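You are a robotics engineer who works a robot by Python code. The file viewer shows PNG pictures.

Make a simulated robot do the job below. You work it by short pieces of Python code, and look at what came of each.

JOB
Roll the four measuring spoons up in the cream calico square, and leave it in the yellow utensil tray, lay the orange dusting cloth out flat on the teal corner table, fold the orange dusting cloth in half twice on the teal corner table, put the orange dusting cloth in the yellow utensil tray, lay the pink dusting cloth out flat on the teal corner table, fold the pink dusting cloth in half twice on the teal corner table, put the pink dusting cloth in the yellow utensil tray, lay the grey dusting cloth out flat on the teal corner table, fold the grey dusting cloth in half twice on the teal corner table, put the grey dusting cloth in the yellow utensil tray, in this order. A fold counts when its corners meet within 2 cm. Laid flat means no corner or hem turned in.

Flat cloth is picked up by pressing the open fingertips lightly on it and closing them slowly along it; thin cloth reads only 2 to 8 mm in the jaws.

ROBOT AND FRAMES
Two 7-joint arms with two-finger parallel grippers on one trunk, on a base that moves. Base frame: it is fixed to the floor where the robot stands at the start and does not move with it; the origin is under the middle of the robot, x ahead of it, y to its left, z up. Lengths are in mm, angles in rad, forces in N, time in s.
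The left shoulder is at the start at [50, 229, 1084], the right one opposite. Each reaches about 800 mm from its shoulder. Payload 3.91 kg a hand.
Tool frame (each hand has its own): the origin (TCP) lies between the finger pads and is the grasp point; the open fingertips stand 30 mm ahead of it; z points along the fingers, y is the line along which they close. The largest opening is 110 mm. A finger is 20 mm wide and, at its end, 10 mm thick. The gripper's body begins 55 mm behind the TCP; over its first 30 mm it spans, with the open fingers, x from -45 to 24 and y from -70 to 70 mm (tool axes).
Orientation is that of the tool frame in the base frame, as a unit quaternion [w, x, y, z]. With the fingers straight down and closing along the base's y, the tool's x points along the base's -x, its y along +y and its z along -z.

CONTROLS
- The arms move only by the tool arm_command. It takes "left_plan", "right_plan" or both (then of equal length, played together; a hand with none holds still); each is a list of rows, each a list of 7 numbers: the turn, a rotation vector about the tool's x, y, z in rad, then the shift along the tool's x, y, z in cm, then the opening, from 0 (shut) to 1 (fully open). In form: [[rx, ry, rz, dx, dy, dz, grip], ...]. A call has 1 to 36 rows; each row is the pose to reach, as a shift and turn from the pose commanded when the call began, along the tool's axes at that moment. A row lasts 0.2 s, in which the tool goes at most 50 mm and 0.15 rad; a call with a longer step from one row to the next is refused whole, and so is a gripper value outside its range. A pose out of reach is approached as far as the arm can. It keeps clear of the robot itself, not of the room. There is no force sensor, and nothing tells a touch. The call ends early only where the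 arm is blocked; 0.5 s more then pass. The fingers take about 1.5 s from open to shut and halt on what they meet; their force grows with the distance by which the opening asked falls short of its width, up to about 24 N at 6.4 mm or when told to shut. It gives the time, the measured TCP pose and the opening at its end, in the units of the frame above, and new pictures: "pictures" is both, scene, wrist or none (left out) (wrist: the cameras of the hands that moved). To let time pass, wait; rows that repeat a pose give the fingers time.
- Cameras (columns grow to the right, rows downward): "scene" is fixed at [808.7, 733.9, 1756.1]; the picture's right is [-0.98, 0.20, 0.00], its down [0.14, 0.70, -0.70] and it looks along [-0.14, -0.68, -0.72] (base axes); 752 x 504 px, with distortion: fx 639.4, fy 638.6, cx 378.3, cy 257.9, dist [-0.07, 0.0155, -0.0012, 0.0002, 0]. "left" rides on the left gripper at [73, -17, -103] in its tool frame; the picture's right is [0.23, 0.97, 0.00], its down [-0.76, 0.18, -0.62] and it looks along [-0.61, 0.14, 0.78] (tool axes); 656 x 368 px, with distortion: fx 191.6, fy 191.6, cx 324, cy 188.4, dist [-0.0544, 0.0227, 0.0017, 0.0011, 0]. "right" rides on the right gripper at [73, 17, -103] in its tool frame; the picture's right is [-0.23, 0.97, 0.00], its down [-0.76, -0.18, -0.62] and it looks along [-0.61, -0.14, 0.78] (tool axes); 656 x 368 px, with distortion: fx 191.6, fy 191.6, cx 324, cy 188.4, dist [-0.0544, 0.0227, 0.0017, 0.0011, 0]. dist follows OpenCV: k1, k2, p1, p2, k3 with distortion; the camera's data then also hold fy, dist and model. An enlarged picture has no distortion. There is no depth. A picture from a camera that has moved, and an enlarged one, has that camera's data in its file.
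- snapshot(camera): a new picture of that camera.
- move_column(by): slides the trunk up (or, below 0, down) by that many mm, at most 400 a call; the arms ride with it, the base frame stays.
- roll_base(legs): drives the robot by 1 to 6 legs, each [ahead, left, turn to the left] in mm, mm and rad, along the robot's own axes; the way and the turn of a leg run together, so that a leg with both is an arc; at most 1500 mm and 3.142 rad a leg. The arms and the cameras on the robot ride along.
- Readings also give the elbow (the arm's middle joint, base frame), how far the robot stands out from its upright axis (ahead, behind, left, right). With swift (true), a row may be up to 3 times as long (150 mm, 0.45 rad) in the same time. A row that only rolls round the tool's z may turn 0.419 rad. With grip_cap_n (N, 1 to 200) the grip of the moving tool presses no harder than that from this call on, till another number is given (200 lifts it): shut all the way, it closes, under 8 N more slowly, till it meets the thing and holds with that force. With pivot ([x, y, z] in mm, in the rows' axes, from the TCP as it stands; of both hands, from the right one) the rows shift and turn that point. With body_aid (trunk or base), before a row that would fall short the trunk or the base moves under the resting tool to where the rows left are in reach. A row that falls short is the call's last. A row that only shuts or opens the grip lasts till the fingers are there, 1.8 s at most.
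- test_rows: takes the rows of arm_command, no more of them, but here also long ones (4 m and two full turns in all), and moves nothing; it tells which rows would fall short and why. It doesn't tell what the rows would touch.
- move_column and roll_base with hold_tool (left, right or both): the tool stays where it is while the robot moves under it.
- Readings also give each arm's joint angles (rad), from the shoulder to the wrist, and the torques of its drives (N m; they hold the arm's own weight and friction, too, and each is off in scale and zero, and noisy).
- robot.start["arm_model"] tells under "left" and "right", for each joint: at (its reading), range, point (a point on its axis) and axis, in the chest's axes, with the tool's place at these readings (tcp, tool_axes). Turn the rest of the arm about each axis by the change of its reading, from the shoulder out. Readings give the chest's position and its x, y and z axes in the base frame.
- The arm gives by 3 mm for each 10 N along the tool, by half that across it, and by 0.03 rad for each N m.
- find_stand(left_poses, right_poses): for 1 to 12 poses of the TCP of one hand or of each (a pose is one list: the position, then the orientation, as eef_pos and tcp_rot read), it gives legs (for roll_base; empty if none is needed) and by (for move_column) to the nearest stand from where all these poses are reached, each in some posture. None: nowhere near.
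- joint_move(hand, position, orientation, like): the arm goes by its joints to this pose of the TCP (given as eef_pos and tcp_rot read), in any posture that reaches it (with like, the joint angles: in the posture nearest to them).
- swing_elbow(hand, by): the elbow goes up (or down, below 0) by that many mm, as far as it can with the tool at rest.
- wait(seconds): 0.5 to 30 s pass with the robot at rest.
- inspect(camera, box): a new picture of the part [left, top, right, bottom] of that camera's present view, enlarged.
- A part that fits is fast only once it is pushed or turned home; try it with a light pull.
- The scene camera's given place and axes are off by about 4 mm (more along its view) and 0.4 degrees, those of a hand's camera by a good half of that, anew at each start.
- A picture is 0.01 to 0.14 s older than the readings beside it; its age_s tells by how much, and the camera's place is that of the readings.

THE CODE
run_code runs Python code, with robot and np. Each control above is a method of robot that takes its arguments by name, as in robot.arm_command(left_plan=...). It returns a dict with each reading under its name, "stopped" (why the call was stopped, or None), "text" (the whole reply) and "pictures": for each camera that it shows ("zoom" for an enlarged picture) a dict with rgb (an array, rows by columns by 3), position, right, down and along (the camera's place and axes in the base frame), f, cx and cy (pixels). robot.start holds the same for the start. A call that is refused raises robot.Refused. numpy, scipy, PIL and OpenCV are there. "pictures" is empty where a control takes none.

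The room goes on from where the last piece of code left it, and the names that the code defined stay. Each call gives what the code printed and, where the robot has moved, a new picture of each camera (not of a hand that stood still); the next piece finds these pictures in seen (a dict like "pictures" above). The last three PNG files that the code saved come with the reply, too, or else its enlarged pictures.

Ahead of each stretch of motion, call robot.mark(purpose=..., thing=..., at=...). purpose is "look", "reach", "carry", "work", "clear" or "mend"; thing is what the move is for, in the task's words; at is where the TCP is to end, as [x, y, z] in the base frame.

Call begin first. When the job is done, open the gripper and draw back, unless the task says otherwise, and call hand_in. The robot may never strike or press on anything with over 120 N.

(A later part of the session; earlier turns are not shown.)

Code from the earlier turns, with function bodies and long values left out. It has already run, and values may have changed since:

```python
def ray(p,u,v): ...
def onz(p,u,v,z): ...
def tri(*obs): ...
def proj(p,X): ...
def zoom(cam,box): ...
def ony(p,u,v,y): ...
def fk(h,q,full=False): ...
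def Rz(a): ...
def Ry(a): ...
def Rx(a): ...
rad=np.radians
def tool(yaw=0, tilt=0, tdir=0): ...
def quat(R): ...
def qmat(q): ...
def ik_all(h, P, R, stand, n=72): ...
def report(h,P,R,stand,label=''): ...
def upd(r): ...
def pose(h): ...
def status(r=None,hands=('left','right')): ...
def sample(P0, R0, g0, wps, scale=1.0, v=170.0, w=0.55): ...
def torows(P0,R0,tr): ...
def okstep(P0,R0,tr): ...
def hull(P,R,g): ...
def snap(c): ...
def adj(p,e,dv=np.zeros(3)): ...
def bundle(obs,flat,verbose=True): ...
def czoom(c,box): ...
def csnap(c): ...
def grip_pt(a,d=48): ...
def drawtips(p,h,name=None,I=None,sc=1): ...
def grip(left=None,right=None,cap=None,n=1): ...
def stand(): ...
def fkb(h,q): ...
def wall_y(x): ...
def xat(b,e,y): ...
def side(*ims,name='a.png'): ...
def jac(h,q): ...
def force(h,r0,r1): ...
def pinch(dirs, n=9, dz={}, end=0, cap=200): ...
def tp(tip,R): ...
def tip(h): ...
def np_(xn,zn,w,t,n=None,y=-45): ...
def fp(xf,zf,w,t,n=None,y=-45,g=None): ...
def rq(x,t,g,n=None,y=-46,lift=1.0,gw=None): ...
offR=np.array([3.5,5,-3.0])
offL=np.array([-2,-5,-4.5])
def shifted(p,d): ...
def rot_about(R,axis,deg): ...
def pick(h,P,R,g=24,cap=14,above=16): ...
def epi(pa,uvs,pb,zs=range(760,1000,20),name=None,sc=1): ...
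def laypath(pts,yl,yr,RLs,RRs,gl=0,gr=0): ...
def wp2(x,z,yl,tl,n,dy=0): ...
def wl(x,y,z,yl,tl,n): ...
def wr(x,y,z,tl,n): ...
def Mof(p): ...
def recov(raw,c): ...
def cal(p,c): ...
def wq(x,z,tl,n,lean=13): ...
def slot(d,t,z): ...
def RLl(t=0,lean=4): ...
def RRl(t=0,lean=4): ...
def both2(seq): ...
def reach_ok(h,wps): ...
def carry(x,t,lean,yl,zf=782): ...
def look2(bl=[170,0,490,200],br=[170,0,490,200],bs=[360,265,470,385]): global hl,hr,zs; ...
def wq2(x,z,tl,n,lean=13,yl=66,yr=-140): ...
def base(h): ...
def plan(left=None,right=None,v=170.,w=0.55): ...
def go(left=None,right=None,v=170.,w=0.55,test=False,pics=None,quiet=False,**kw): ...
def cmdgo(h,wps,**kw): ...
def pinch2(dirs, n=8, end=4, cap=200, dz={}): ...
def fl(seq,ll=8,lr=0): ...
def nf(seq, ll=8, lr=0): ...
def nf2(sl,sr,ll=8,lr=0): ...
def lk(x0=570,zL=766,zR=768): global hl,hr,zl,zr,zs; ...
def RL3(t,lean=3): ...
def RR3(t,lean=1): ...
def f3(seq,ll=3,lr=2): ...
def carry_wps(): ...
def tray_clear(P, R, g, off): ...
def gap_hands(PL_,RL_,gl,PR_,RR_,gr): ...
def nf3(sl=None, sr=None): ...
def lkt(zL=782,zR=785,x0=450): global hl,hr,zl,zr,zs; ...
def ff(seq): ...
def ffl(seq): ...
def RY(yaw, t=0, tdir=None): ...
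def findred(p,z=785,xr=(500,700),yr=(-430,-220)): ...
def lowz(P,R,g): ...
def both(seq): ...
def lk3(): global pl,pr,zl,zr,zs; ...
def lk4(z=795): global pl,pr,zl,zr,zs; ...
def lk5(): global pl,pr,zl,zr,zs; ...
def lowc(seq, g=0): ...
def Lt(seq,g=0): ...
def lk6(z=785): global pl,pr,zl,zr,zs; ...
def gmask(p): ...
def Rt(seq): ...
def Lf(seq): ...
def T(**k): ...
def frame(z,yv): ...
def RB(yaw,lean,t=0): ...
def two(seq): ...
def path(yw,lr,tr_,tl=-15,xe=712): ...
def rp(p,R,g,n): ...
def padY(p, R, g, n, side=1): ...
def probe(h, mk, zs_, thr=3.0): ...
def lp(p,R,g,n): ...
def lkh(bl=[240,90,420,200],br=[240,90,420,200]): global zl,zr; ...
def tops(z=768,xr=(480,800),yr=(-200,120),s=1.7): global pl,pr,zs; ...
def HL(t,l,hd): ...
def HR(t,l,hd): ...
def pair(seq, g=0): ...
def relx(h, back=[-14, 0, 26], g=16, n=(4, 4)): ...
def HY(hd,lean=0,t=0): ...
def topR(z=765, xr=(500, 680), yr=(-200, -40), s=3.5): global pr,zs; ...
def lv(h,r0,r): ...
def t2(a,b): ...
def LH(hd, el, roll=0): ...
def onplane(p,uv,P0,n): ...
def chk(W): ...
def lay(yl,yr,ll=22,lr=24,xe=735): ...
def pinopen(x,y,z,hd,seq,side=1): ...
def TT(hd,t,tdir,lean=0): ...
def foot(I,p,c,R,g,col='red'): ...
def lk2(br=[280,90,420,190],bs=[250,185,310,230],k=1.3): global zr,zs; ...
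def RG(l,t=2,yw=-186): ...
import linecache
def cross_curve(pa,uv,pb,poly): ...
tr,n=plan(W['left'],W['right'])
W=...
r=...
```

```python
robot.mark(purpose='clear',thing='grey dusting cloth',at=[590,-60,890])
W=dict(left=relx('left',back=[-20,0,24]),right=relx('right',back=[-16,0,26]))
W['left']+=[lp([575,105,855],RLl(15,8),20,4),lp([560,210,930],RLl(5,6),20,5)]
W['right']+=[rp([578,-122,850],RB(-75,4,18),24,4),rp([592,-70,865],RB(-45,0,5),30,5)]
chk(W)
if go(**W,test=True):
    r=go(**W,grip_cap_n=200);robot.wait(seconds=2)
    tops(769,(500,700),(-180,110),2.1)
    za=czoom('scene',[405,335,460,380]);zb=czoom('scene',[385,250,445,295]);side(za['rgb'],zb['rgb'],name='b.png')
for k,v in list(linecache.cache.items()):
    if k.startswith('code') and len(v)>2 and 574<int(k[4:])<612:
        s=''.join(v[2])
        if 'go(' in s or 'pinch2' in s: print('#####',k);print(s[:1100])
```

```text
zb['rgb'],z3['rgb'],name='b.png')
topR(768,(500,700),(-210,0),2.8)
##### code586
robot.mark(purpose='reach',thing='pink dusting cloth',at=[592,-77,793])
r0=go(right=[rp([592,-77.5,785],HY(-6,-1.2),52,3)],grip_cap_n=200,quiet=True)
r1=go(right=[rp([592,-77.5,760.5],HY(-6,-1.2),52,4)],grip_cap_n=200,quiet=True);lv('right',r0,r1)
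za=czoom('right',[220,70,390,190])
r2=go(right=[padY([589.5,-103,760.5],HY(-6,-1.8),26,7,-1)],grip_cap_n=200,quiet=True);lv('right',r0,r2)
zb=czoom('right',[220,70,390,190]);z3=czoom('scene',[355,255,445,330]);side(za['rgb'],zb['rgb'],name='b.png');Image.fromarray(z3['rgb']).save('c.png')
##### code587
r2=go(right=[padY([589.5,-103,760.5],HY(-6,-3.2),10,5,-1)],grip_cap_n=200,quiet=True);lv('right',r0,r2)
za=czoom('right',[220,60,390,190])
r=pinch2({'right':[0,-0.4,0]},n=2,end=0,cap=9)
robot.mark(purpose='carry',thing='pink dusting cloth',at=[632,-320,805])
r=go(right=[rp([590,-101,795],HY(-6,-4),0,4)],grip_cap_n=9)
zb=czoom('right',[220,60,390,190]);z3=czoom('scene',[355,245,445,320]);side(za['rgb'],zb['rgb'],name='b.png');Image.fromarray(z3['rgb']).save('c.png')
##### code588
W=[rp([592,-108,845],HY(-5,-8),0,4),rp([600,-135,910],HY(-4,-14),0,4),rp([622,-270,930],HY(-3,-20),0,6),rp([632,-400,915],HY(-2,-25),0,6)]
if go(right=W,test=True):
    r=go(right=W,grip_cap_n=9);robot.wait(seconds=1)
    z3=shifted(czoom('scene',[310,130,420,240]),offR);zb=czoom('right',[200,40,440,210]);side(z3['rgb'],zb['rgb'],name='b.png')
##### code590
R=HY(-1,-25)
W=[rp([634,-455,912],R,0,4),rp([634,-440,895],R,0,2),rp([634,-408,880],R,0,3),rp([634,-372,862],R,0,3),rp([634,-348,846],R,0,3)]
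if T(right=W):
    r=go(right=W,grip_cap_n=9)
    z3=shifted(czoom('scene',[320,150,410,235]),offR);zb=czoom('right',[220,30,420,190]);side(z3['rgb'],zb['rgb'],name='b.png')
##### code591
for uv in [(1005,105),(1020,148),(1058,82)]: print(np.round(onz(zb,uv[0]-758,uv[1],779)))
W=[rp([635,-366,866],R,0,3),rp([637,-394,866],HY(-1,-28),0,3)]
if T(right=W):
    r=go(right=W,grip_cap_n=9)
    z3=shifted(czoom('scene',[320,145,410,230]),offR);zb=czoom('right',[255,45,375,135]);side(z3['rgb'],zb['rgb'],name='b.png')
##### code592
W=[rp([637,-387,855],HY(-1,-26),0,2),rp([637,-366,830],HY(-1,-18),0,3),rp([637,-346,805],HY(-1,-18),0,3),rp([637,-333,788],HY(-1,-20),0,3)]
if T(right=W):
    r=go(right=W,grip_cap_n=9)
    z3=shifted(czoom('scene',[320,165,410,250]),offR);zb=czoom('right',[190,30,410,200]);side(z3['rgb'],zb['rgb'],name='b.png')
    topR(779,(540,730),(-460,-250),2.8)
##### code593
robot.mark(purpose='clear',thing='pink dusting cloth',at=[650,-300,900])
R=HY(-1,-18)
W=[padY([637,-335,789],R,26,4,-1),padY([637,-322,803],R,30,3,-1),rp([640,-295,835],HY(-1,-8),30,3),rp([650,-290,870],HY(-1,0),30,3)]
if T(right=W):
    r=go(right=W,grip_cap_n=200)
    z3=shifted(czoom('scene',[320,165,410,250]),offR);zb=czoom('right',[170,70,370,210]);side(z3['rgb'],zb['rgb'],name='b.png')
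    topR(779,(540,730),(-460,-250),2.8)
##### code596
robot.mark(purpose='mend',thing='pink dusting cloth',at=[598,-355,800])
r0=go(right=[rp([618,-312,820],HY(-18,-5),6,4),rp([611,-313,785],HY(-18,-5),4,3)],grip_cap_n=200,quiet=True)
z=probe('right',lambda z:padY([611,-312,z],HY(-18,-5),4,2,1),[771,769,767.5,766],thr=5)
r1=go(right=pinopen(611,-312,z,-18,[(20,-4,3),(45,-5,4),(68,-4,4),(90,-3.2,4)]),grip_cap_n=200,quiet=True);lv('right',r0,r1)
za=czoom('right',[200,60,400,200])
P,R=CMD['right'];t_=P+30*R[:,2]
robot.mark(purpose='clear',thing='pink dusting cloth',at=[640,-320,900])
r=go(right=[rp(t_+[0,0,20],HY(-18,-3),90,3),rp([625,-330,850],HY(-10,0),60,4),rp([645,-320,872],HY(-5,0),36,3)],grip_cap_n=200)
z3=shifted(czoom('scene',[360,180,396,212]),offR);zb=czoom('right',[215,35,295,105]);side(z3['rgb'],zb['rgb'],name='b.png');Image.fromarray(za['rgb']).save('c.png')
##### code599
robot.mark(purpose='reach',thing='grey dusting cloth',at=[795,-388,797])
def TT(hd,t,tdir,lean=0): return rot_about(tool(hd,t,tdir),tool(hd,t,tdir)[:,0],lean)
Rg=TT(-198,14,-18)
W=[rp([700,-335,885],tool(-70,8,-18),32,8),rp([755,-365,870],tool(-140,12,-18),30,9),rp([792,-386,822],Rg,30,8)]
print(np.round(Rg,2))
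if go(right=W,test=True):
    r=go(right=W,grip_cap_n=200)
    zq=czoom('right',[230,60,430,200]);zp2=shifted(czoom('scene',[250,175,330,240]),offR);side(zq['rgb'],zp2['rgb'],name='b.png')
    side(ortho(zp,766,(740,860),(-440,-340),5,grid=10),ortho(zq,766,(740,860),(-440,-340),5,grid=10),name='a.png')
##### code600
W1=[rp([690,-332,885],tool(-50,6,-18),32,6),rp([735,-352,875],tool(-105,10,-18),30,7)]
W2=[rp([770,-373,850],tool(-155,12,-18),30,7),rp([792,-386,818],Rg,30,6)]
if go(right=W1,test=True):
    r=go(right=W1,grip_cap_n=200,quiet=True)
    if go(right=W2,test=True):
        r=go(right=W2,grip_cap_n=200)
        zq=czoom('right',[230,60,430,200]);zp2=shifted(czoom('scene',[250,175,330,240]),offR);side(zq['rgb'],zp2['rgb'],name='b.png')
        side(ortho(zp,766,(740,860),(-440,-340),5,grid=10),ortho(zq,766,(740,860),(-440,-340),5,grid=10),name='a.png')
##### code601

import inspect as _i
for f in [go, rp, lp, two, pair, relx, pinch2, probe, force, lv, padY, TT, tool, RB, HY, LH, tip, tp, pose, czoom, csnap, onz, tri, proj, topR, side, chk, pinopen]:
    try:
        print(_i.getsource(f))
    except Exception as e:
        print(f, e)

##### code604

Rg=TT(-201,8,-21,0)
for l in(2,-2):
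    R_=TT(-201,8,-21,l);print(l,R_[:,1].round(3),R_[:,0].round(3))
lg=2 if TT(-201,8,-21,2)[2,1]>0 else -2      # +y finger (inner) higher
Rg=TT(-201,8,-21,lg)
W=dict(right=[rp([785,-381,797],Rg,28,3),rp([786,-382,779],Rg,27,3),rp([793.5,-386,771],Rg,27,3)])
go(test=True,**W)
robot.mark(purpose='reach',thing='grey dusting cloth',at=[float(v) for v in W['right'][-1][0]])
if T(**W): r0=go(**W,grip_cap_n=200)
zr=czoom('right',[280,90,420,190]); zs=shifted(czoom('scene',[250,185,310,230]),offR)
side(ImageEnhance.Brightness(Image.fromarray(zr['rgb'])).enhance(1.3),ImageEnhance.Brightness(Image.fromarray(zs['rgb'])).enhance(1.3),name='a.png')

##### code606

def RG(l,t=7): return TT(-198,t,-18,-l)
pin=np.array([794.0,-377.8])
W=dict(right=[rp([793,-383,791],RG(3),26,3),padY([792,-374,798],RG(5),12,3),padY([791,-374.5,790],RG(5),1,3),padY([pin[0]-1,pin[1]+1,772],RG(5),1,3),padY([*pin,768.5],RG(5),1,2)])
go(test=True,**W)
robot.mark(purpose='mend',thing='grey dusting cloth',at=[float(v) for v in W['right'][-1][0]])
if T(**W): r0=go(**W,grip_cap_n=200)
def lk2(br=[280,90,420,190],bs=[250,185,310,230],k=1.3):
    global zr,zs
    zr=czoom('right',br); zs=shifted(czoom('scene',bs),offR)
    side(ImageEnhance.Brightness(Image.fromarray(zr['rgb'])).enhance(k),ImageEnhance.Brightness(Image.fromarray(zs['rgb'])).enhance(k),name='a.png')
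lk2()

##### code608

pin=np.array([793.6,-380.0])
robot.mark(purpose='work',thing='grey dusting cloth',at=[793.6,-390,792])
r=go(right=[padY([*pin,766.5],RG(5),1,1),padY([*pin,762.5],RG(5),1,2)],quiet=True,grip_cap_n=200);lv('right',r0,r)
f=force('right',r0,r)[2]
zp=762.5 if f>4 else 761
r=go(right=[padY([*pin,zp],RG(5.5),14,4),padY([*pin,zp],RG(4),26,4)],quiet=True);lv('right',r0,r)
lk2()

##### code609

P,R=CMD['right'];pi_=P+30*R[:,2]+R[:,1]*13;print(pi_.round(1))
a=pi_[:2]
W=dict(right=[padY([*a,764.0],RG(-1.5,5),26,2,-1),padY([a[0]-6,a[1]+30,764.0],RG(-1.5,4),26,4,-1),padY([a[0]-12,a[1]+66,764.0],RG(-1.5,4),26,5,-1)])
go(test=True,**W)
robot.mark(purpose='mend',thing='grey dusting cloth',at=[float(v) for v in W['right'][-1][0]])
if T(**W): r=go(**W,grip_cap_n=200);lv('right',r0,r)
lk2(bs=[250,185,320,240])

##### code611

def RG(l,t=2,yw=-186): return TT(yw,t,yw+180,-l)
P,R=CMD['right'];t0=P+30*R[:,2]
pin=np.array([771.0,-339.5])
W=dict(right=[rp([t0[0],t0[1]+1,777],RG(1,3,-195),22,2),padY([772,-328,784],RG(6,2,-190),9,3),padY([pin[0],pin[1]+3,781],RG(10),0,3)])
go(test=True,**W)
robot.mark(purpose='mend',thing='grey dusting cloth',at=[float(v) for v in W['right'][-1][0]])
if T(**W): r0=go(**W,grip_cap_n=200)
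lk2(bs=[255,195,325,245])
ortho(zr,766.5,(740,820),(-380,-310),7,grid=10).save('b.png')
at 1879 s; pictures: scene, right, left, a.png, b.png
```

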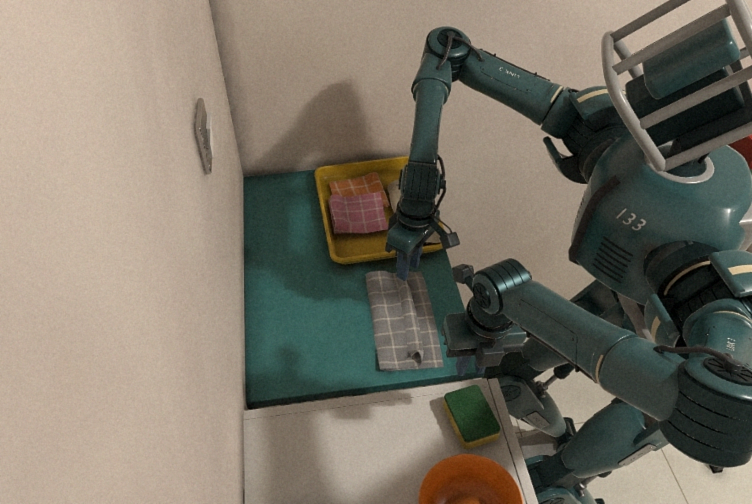

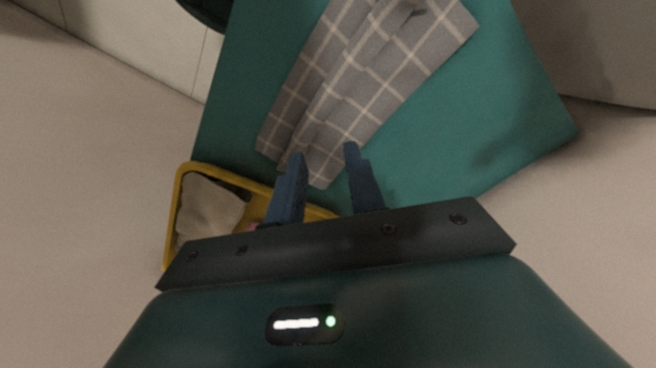

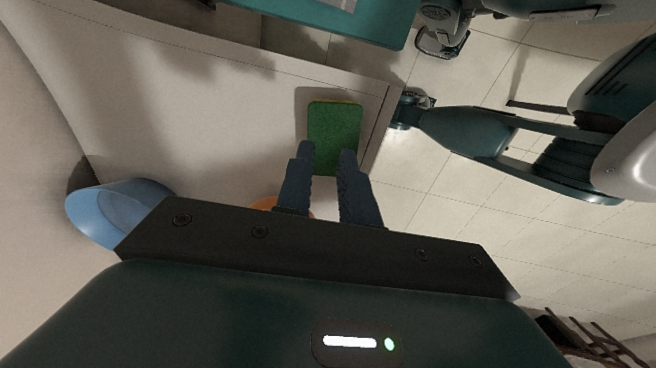

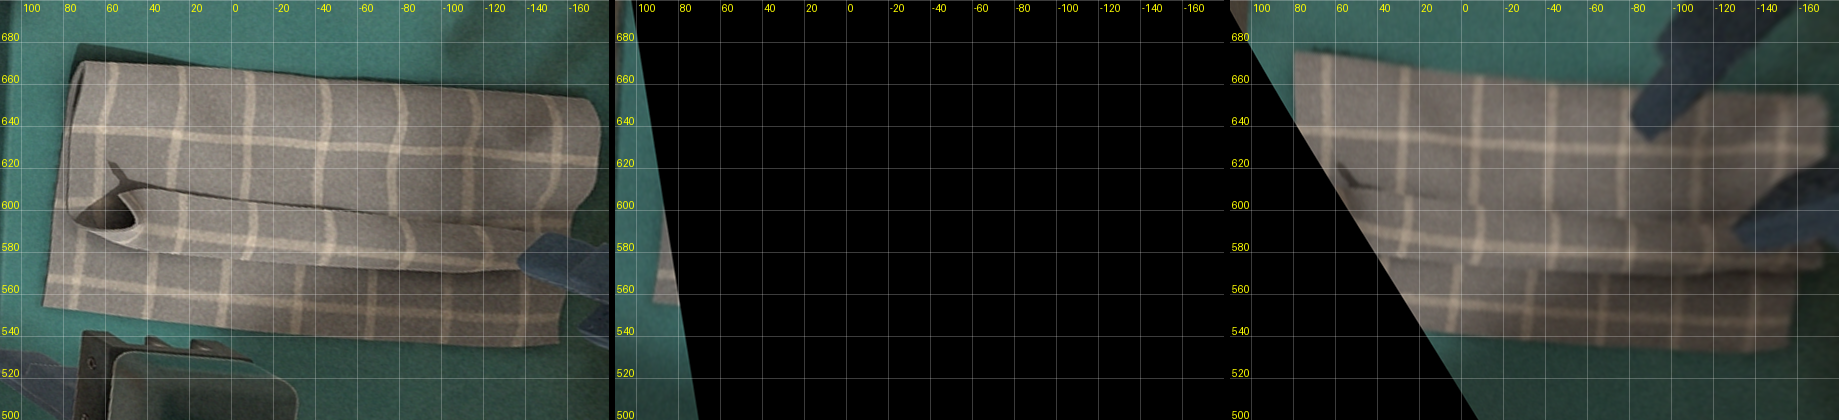

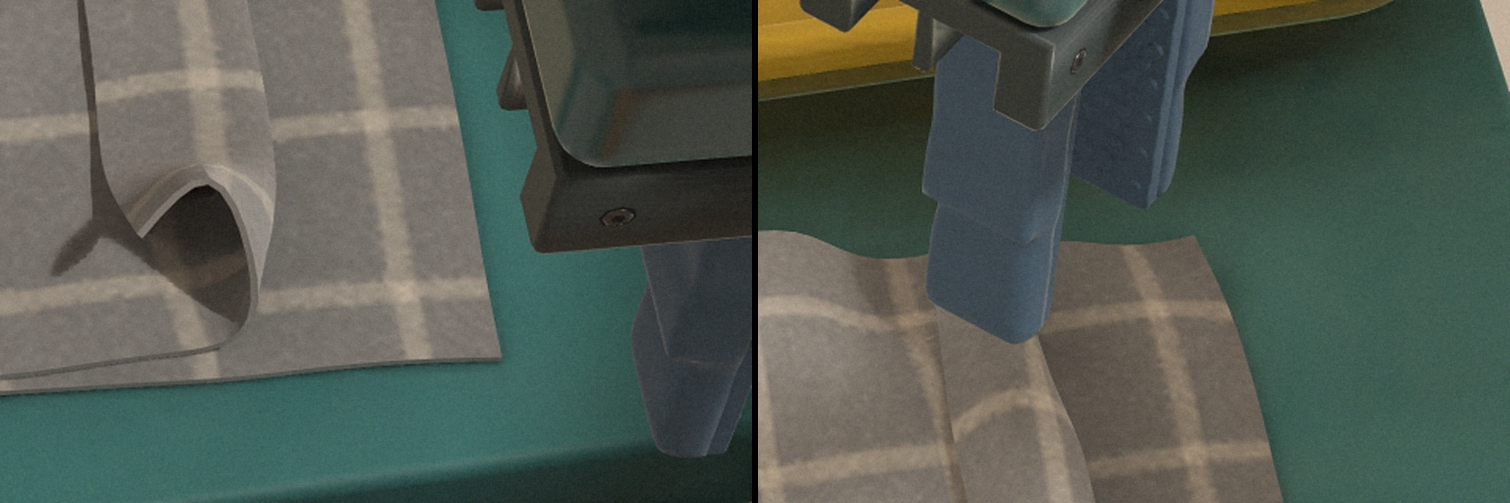

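```python
def padF(p,R,g,n): return (tp(np.array(p,float),R)-R[:,1]*np.sign(R[0,1])*g/2,R,g,n)
pL=np.array([652,54,0])+offL*[1,1,0];pR=np.array([636,-140,0])+offR*[1,1,0]
def zc(t,base): return base+10*np.sin(rad(abs(t)))+1.0-3.0
def sw(seq):
    return dict(left=[padF(pL+[0,0,zc(t,765.5)],HL(t,6,-4.5),g,n) for g,t,n in seq],right=[padF(pR+[0,0,zc(t,767)],HR(t,6,-4.5),g,n) for g,t,n in seq])
Wa=dict(left=[padF([618,120,880],HL(-4,7,-4),14,5),padF(pL+[2,4,805],HL(-13,6,-4.5),12,5),padF(pL+[0,0,777],HL(-14,6,-4.5),12,3)],
        right=[padF([625,-115,850],RB(-72,4,-6),18,5),padF(pR+[2,0,805],HR(-13,6,-4.5),12,5),padF(pR+[0,0,779],HR(-14,6,-4.5),12,3)])
Wp=sw([(12,-14,3)]);Ws=sw([(32,-14,3),(60,-10,4),(85,-4.8,4),(106,-1.8,4)])
W={h:Wa[h]+Wp[h]+Ws[h] for h in Wa};chk(W)
robot.mark(purpose='mend',thing='fold the grey dusting cloth in half',at=[590,-132,797])
if go(**W,test=True):
    r0=go(**Wa,grip_cap_n=200,quiet=True);r1=go(**Wp,quiet=True);lv('left',r0,r1);lv('right',r0,r1)
    lkh([240,80,420,200],[240,80,420,200])
```

```text
tip distance 195..293, least gap 31
left rows 31 min tip z 762 body z 828 max x 754 y -35..266
right rows 31 min tip z 764 body z 829 max x 741 y -204..19
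every row is in reach
  lean 14.34 centre z 768.78  +y finger 771.03  -y finger 766.53  F 7.5
  lean -13.93 centre z 770.65  +y finger 768.57  -y finger 772.73  F 5.9
at 1884 s; pictures: scene, right, left, b.png
```

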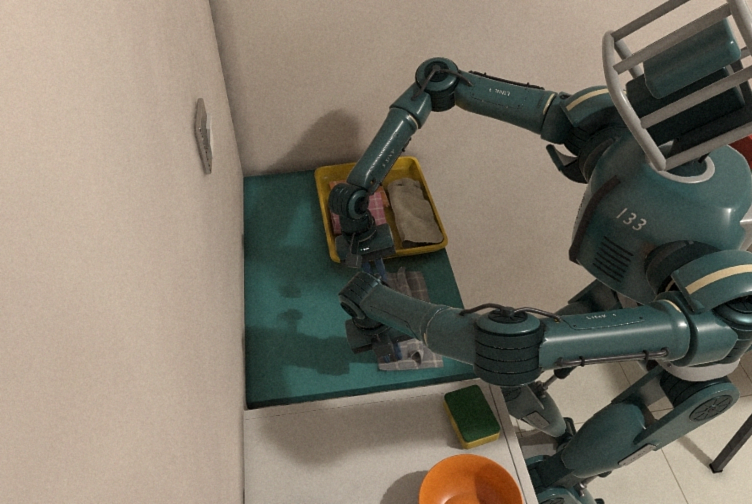

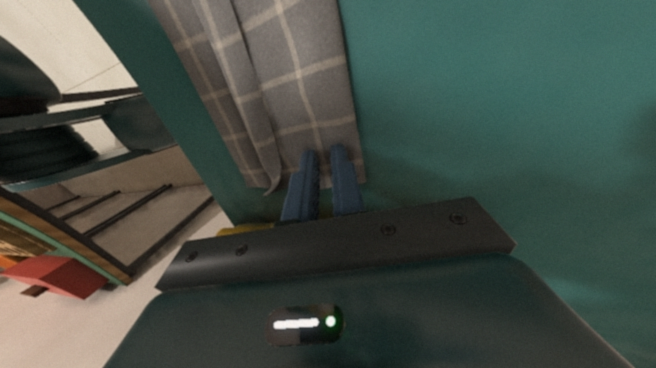

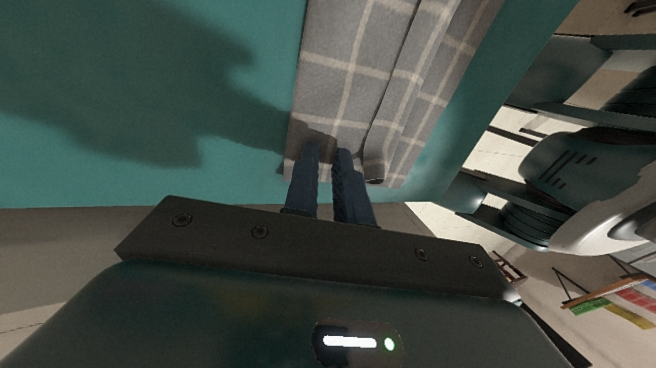

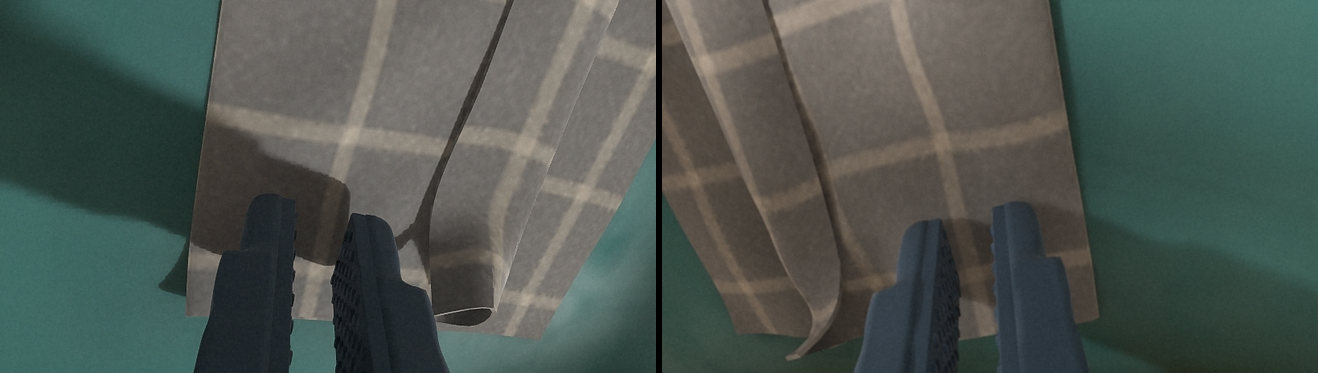

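```python
r=go(**Ws,quiet=True,grip_cap_n=200);lv('left',r0,r);lv('right',r0,r)
lkh([220,60,460,210],[190,60,430,210]);tops(769,(500,700),(-180,110),2.1)
```

```text
lean 1.77 centre z 767.19  +y finger 768.91  -y finger 765.46  F 10.5
  lean -1.62 centre z 768.88  +y finger 767.29  -y finger 770.47  F 11.8
at 1887 s; pictures: scene, right, left, b.png, a.png
```

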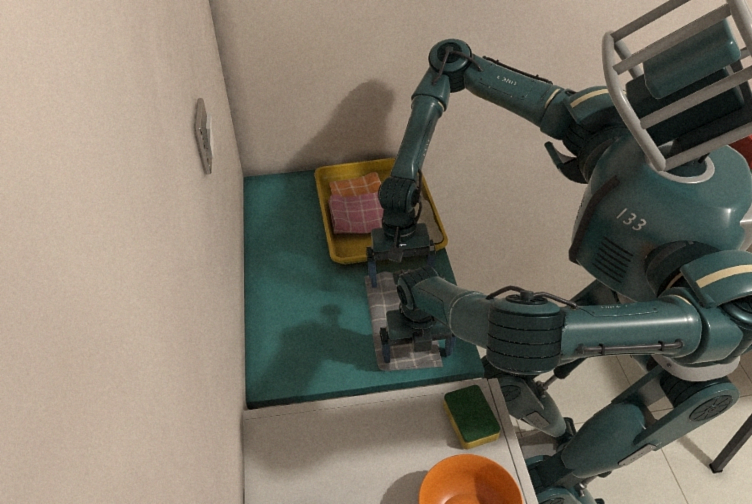

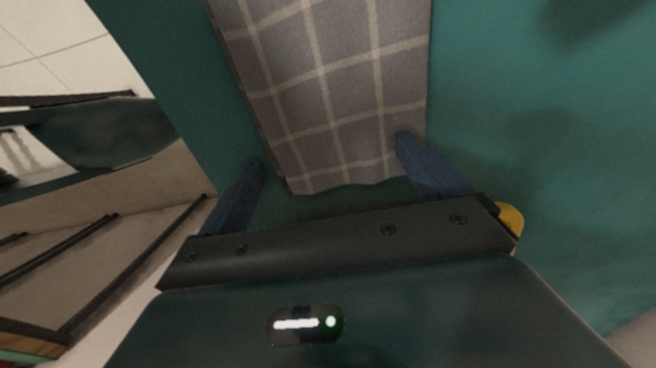

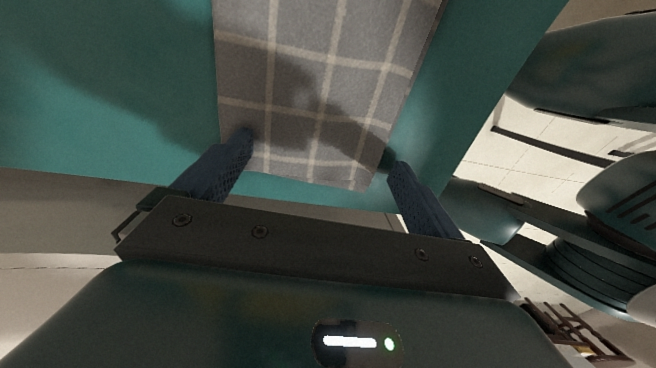

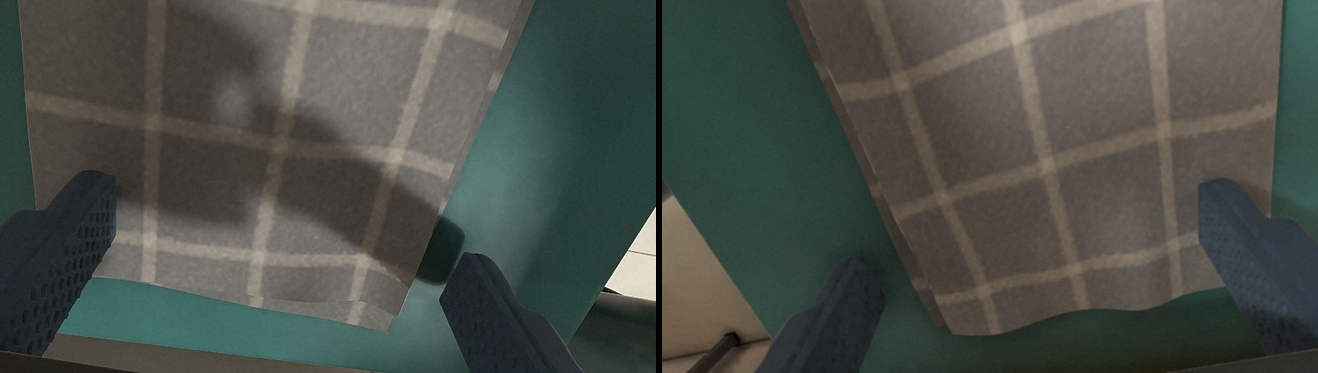

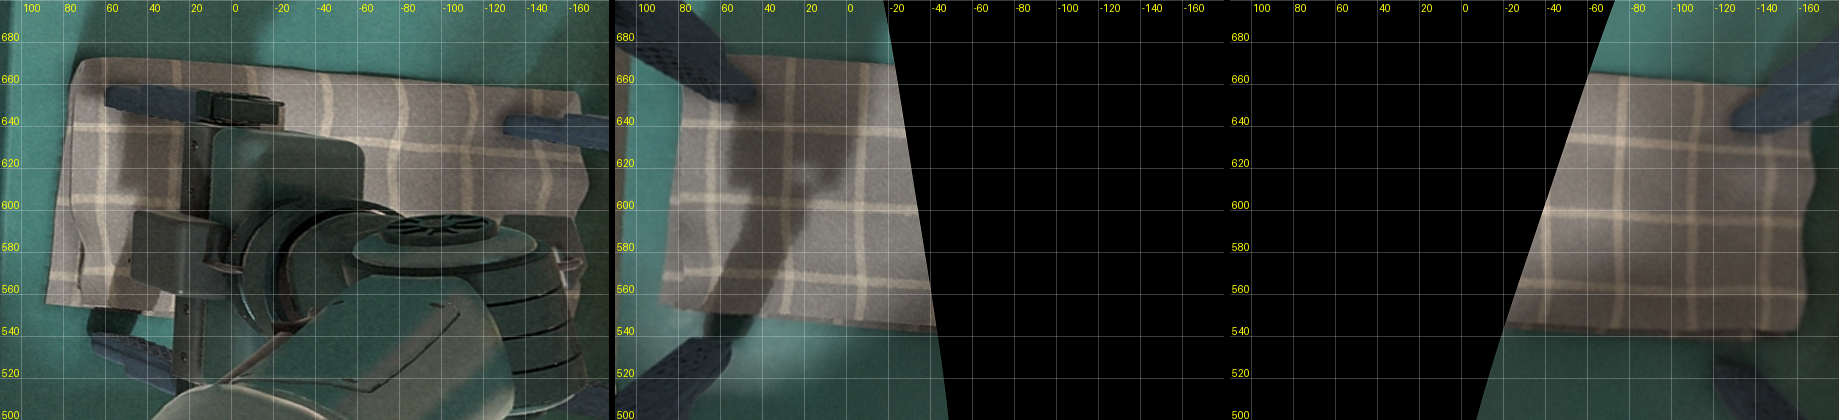

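```python
robot.mark(purpose='clear',thing='grey dusting cloth',at=[592,-60,890])
tl=tip('left');tr_=tip('right')
W=dict(left=[lp(tl+[0,2,22],HL(-1,6,-4.5),106,2),lp([585,110,860],RLl(0,7),70,5),lp([560,215,935],RLl(0,5),30,6)],
       right=[rp(tr_+[0,0,22],HR(-1,6,-4.5),106,2),rp([590,-122,840],RB(-75,4,0),72,5),rp([595,-60,860],RB(-38,0,0),46,6)])
chk(W)
if go(**W,test=True):
    r=go(**W,grip_cap_n=200);robot.wait(seconds=2.5)
    topR(766.5,(510,700),(-180,115),2.5)
    za=czoom('scene',[405,335,460,380]);zb=czoom('scene',[385,250,445,295]);side(za['rgb'],zb['rgb'],name='b.png')
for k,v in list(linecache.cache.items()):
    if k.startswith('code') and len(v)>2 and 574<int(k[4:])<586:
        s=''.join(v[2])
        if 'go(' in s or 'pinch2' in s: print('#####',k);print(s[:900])
```

```text
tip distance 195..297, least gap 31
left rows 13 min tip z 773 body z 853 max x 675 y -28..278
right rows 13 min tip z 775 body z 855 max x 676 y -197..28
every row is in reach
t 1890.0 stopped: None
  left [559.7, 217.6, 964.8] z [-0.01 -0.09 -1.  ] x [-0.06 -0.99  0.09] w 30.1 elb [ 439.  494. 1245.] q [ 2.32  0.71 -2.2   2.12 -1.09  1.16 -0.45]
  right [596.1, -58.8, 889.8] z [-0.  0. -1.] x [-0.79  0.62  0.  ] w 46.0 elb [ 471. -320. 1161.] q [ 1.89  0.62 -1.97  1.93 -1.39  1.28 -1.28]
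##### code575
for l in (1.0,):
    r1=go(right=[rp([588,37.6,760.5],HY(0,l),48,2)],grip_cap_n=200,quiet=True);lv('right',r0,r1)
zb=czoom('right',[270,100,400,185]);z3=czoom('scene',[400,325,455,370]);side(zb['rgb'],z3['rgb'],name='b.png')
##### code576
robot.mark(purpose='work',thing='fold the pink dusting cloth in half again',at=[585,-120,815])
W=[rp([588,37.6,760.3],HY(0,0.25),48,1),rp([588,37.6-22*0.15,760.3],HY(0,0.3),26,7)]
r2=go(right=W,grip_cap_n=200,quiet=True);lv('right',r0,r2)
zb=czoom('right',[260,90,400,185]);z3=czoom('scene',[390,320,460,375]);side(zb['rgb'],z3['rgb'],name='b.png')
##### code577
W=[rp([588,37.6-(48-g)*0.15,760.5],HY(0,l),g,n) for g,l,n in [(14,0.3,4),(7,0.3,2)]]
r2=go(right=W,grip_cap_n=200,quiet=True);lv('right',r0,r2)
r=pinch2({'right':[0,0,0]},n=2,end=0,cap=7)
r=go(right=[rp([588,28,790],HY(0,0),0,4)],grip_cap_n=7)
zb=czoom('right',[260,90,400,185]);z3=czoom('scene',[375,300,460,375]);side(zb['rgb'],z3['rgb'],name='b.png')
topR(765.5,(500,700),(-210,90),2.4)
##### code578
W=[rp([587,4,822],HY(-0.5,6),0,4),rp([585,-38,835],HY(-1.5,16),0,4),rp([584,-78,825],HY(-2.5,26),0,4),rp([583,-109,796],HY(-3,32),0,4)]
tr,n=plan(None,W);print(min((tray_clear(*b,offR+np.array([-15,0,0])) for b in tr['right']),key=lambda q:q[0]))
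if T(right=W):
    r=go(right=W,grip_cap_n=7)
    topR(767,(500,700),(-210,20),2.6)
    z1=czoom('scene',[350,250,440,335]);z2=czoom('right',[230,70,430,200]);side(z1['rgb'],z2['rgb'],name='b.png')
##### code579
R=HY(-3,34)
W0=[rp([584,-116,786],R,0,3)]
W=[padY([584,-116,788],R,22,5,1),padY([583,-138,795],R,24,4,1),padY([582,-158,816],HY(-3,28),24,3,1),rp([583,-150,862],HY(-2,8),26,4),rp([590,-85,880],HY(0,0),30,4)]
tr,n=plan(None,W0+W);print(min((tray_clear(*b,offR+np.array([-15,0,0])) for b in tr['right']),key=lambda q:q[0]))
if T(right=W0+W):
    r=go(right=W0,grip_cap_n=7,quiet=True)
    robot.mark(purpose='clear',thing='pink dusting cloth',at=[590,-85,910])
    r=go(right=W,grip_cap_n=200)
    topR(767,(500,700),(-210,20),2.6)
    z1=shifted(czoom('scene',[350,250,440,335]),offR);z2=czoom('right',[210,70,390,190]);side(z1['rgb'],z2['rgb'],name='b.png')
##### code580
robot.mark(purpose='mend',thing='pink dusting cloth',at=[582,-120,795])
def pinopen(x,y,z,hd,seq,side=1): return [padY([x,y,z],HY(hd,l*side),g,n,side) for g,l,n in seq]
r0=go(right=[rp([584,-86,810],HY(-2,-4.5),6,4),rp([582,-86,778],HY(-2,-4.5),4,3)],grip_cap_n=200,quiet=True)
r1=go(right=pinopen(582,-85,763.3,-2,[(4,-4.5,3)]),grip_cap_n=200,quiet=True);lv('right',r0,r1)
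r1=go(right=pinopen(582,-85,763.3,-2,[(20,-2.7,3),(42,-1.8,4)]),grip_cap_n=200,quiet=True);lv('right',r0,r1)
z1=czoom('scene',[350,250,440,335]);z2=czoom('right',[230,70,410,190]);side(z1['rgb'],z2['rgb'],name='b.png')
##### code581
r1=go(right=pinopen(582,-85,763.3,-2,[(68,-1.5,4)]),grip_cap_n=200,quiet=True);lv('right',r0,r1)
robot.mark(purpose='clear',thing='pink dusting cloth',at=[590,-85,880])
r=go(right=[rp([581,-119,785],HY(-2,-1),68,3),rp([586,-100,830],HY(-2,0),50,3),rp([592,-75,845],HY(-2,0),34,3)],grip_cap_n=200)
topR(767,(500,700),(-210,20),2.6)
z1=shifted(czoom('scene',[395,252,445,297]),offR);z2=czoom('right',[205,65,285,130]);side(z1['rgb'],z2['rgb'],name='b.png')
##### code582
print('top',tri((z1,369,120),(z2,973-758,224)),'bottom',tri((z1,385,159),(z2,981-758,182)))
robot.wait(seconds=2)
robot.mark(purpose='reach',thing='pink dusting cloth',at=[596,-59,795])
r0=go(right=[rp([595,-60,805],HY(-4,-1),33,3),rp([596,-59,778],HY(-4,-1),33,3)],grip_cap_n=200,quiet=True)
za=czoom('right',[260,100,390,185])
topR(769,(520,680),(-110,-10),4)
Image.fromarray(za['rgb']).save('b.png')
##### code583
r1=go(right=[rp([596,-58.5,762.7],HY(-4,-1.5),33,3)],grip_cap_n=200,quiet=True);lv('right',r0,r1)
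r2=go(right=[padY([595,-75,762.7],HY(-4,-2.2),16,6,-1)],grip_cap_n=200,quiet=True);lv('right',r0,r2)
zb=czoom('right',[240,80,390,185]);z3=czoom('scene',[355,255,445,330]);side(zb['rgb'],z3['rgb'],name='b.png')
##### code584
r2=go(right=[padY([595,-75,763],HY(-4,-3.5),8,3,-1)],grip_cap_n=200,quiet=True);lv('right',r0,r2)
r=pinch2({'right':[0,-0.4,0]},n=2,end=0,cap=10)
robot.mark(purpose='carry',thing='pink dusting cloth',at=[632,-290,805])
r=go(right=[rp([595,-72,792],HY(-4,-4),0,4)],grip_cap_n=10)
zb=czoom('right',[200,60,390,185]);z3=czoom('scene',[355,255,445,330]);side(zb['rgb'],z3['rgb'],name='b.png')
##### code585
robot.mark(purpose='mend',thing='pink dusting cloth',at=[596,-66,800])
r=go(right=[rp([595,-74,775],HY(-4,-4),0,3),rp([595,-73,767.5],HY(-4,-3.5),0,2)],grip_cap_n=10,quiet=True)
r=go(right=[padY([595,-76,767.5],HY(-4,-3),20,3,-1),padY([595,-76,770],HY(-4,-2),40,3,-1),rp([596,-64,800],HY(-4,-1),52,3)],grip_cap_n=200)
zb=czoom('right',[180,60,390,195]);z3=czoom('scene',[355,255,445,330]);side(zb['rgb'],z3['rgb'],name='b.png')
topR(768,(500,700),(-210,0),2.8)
at 1892 s; pictures: scene, right, left, a.png, b.png
```

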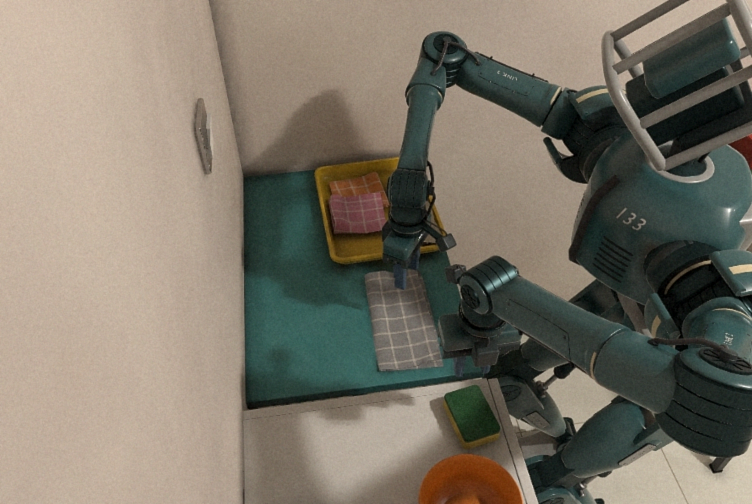

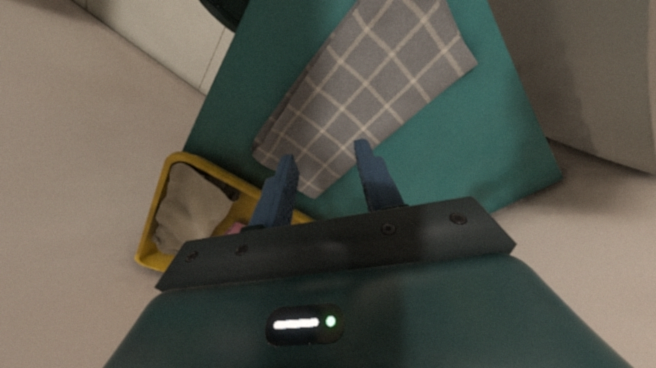

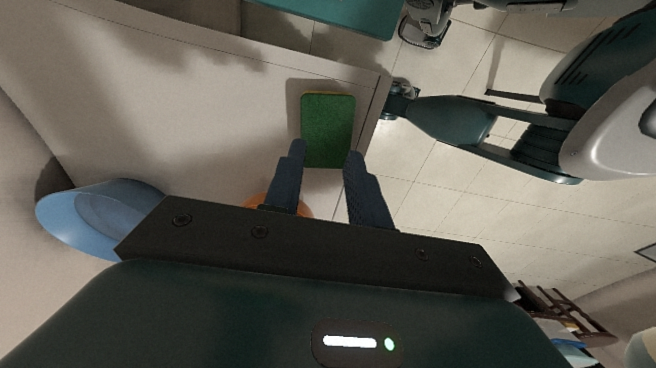

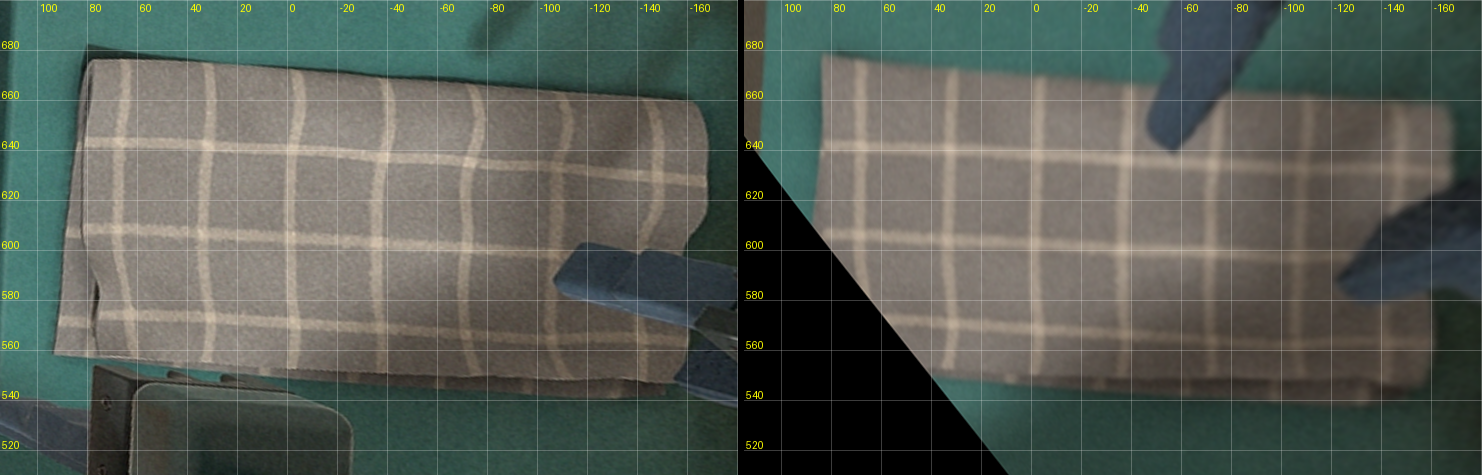

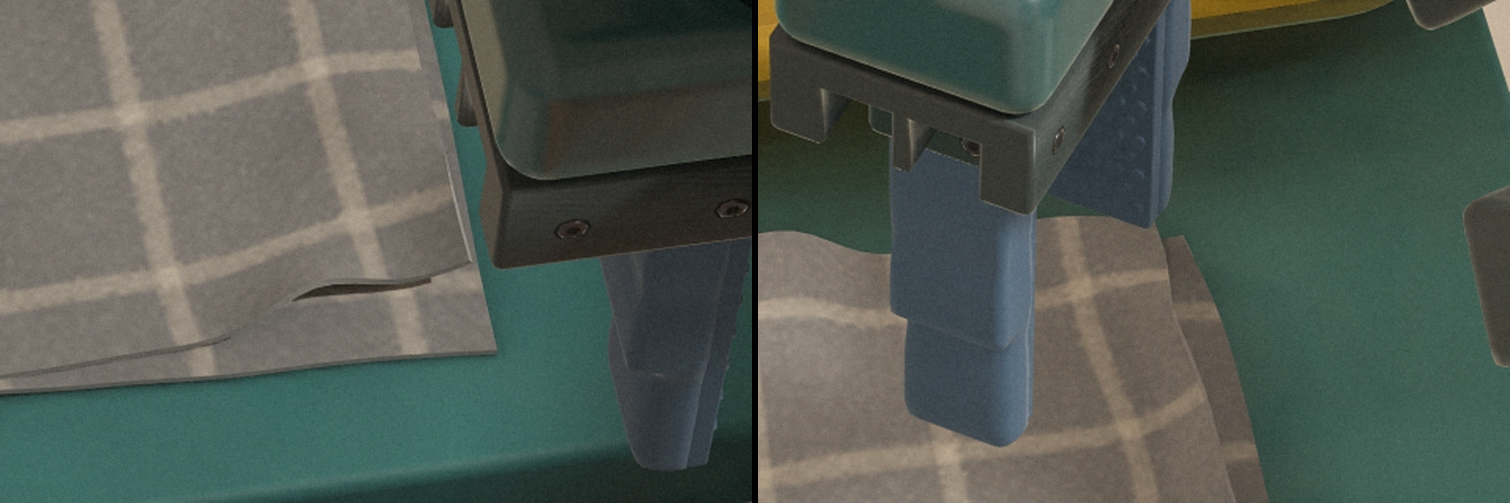

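```python
robot.mark(purpose='reach',thing='grey dusting cloth',at=[598,60,795])
W=dict(right=[rp([597,15,835],HY(-12,-1),47,5),rp([597,58,795],HY(-4,0),48,4)],left=[lp([535,295,965],RLl(0,4),20,7)])
chk(W)
if go(**W,test=True):
    r0=go(**W,grip_cap_n=200)
    topR(765.5,(540,690),(10,120),4.0)
    zb=czoom('right',[290,90,420,190]);za=shifted(czoom('scene',[405,335,460,380]),offR);side(zb['rgb'],za['rgb'],name='b.png')
```

```text
tip distance 296..310, least gap 124
left rows 9 min tip z 937 body z 1018 max x 631 y 139..355
right rows 9 min tip z 795 body z 880 max x 672 y -134..130
every row is in reach
t 1894.9 stopped: None
  left [535.2, 297.5, 995.2] z [-0.01 -0.06 -1.  ] x [-0.06 -1.    0.07] w 19.8 elb [ 378.  565. 1206.] q [ 2.41  1.04 -2.16  2.22 -1.12  1.42 -0.56]
  right [597.3, 59.4, 825.2] z [-0.  0. -1.] x [-1.    0.07  0.  ] w 47.8 elb [ 526. -214. 1119.] q [ 1.71  0.24 -1.95  1.71 -1.48  1.21 -1.69]
at 1895 s; pictures: scene, right, left, a.png, b.png
```

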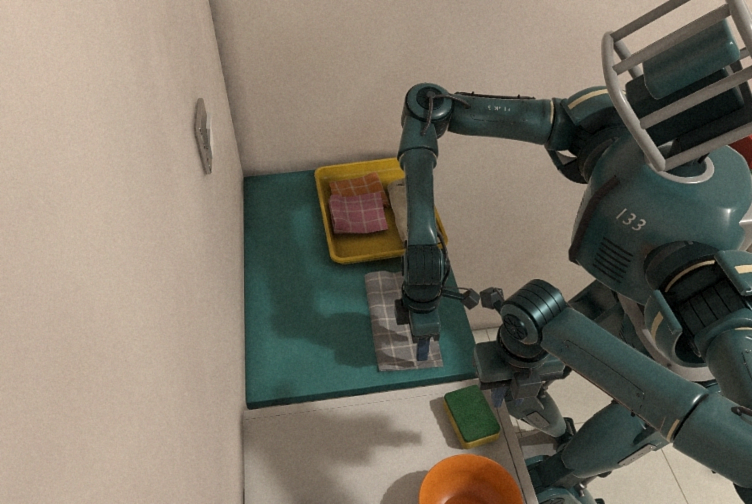

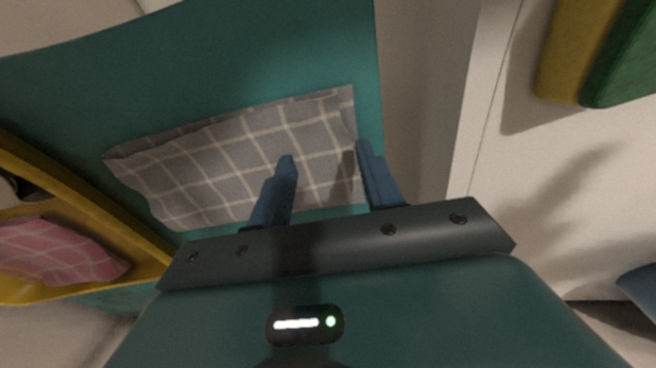

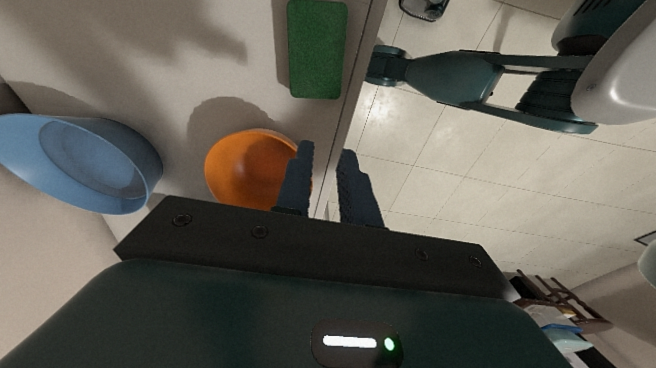

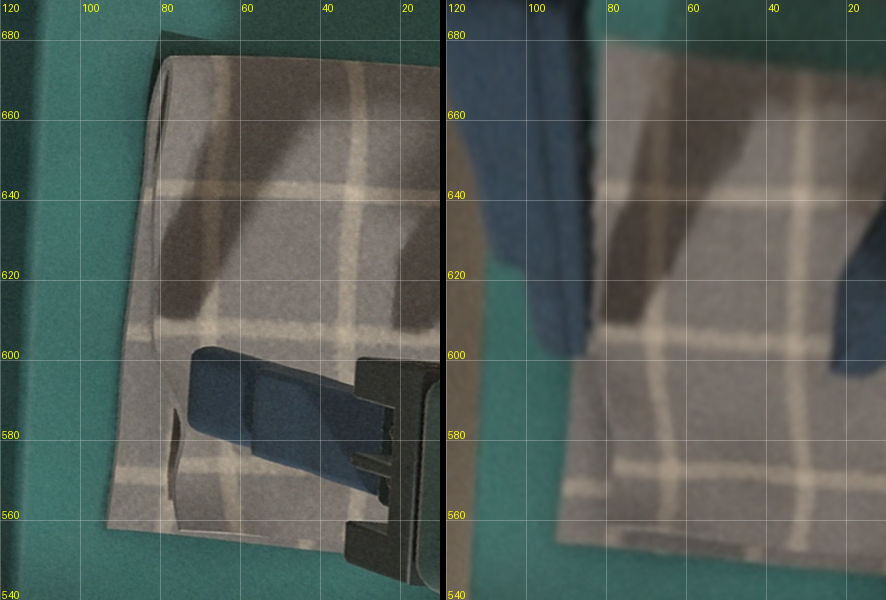

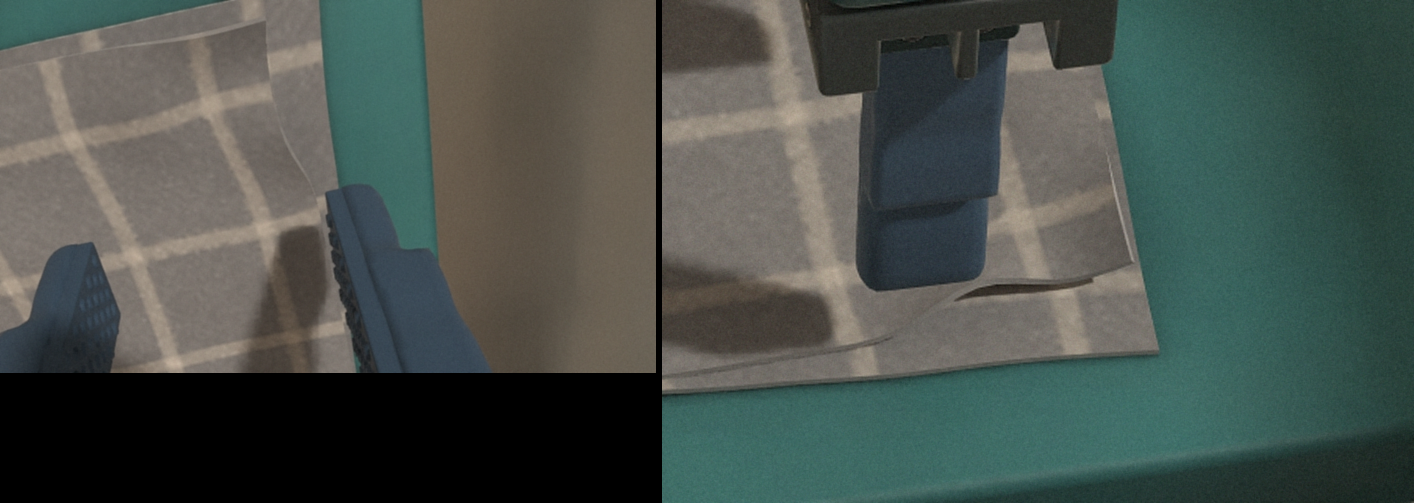

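```python
print(tri((zb,266,21),(za,1132-662,263)),onz(za,1158-662,352,765.5))
r0=go(right=[rp([601,59.5,772],HY(-4,0.25),48,3)],grip_cap_n=200,quiet=True)
r1=go(right=[rp([601,59.5,760.3],HY(-4,0.25),48,3)],grip_cap_n=200,quiet=True);lv('right',r0,r1);print(tip('right'))
zb=czoom('right',[270,100,400,185]);z3=czoom('scene',[400,335,455,380]);side(zb['rgb'],z3['rgb'],name='b.png')
```

```text
(array([558.69755389,  80.52570033, 771.94359174]), [0.7, 0.7]) [558.19152762  93.99212598 765.5       ]
  lean 0.11 centre z 765.20  +y finger 765.25  -y finger 765.15  F 12.9
[601.84205127  60.96203217 765.2001201 ]
at 1897 s; pictures: scene, right, b.png
```

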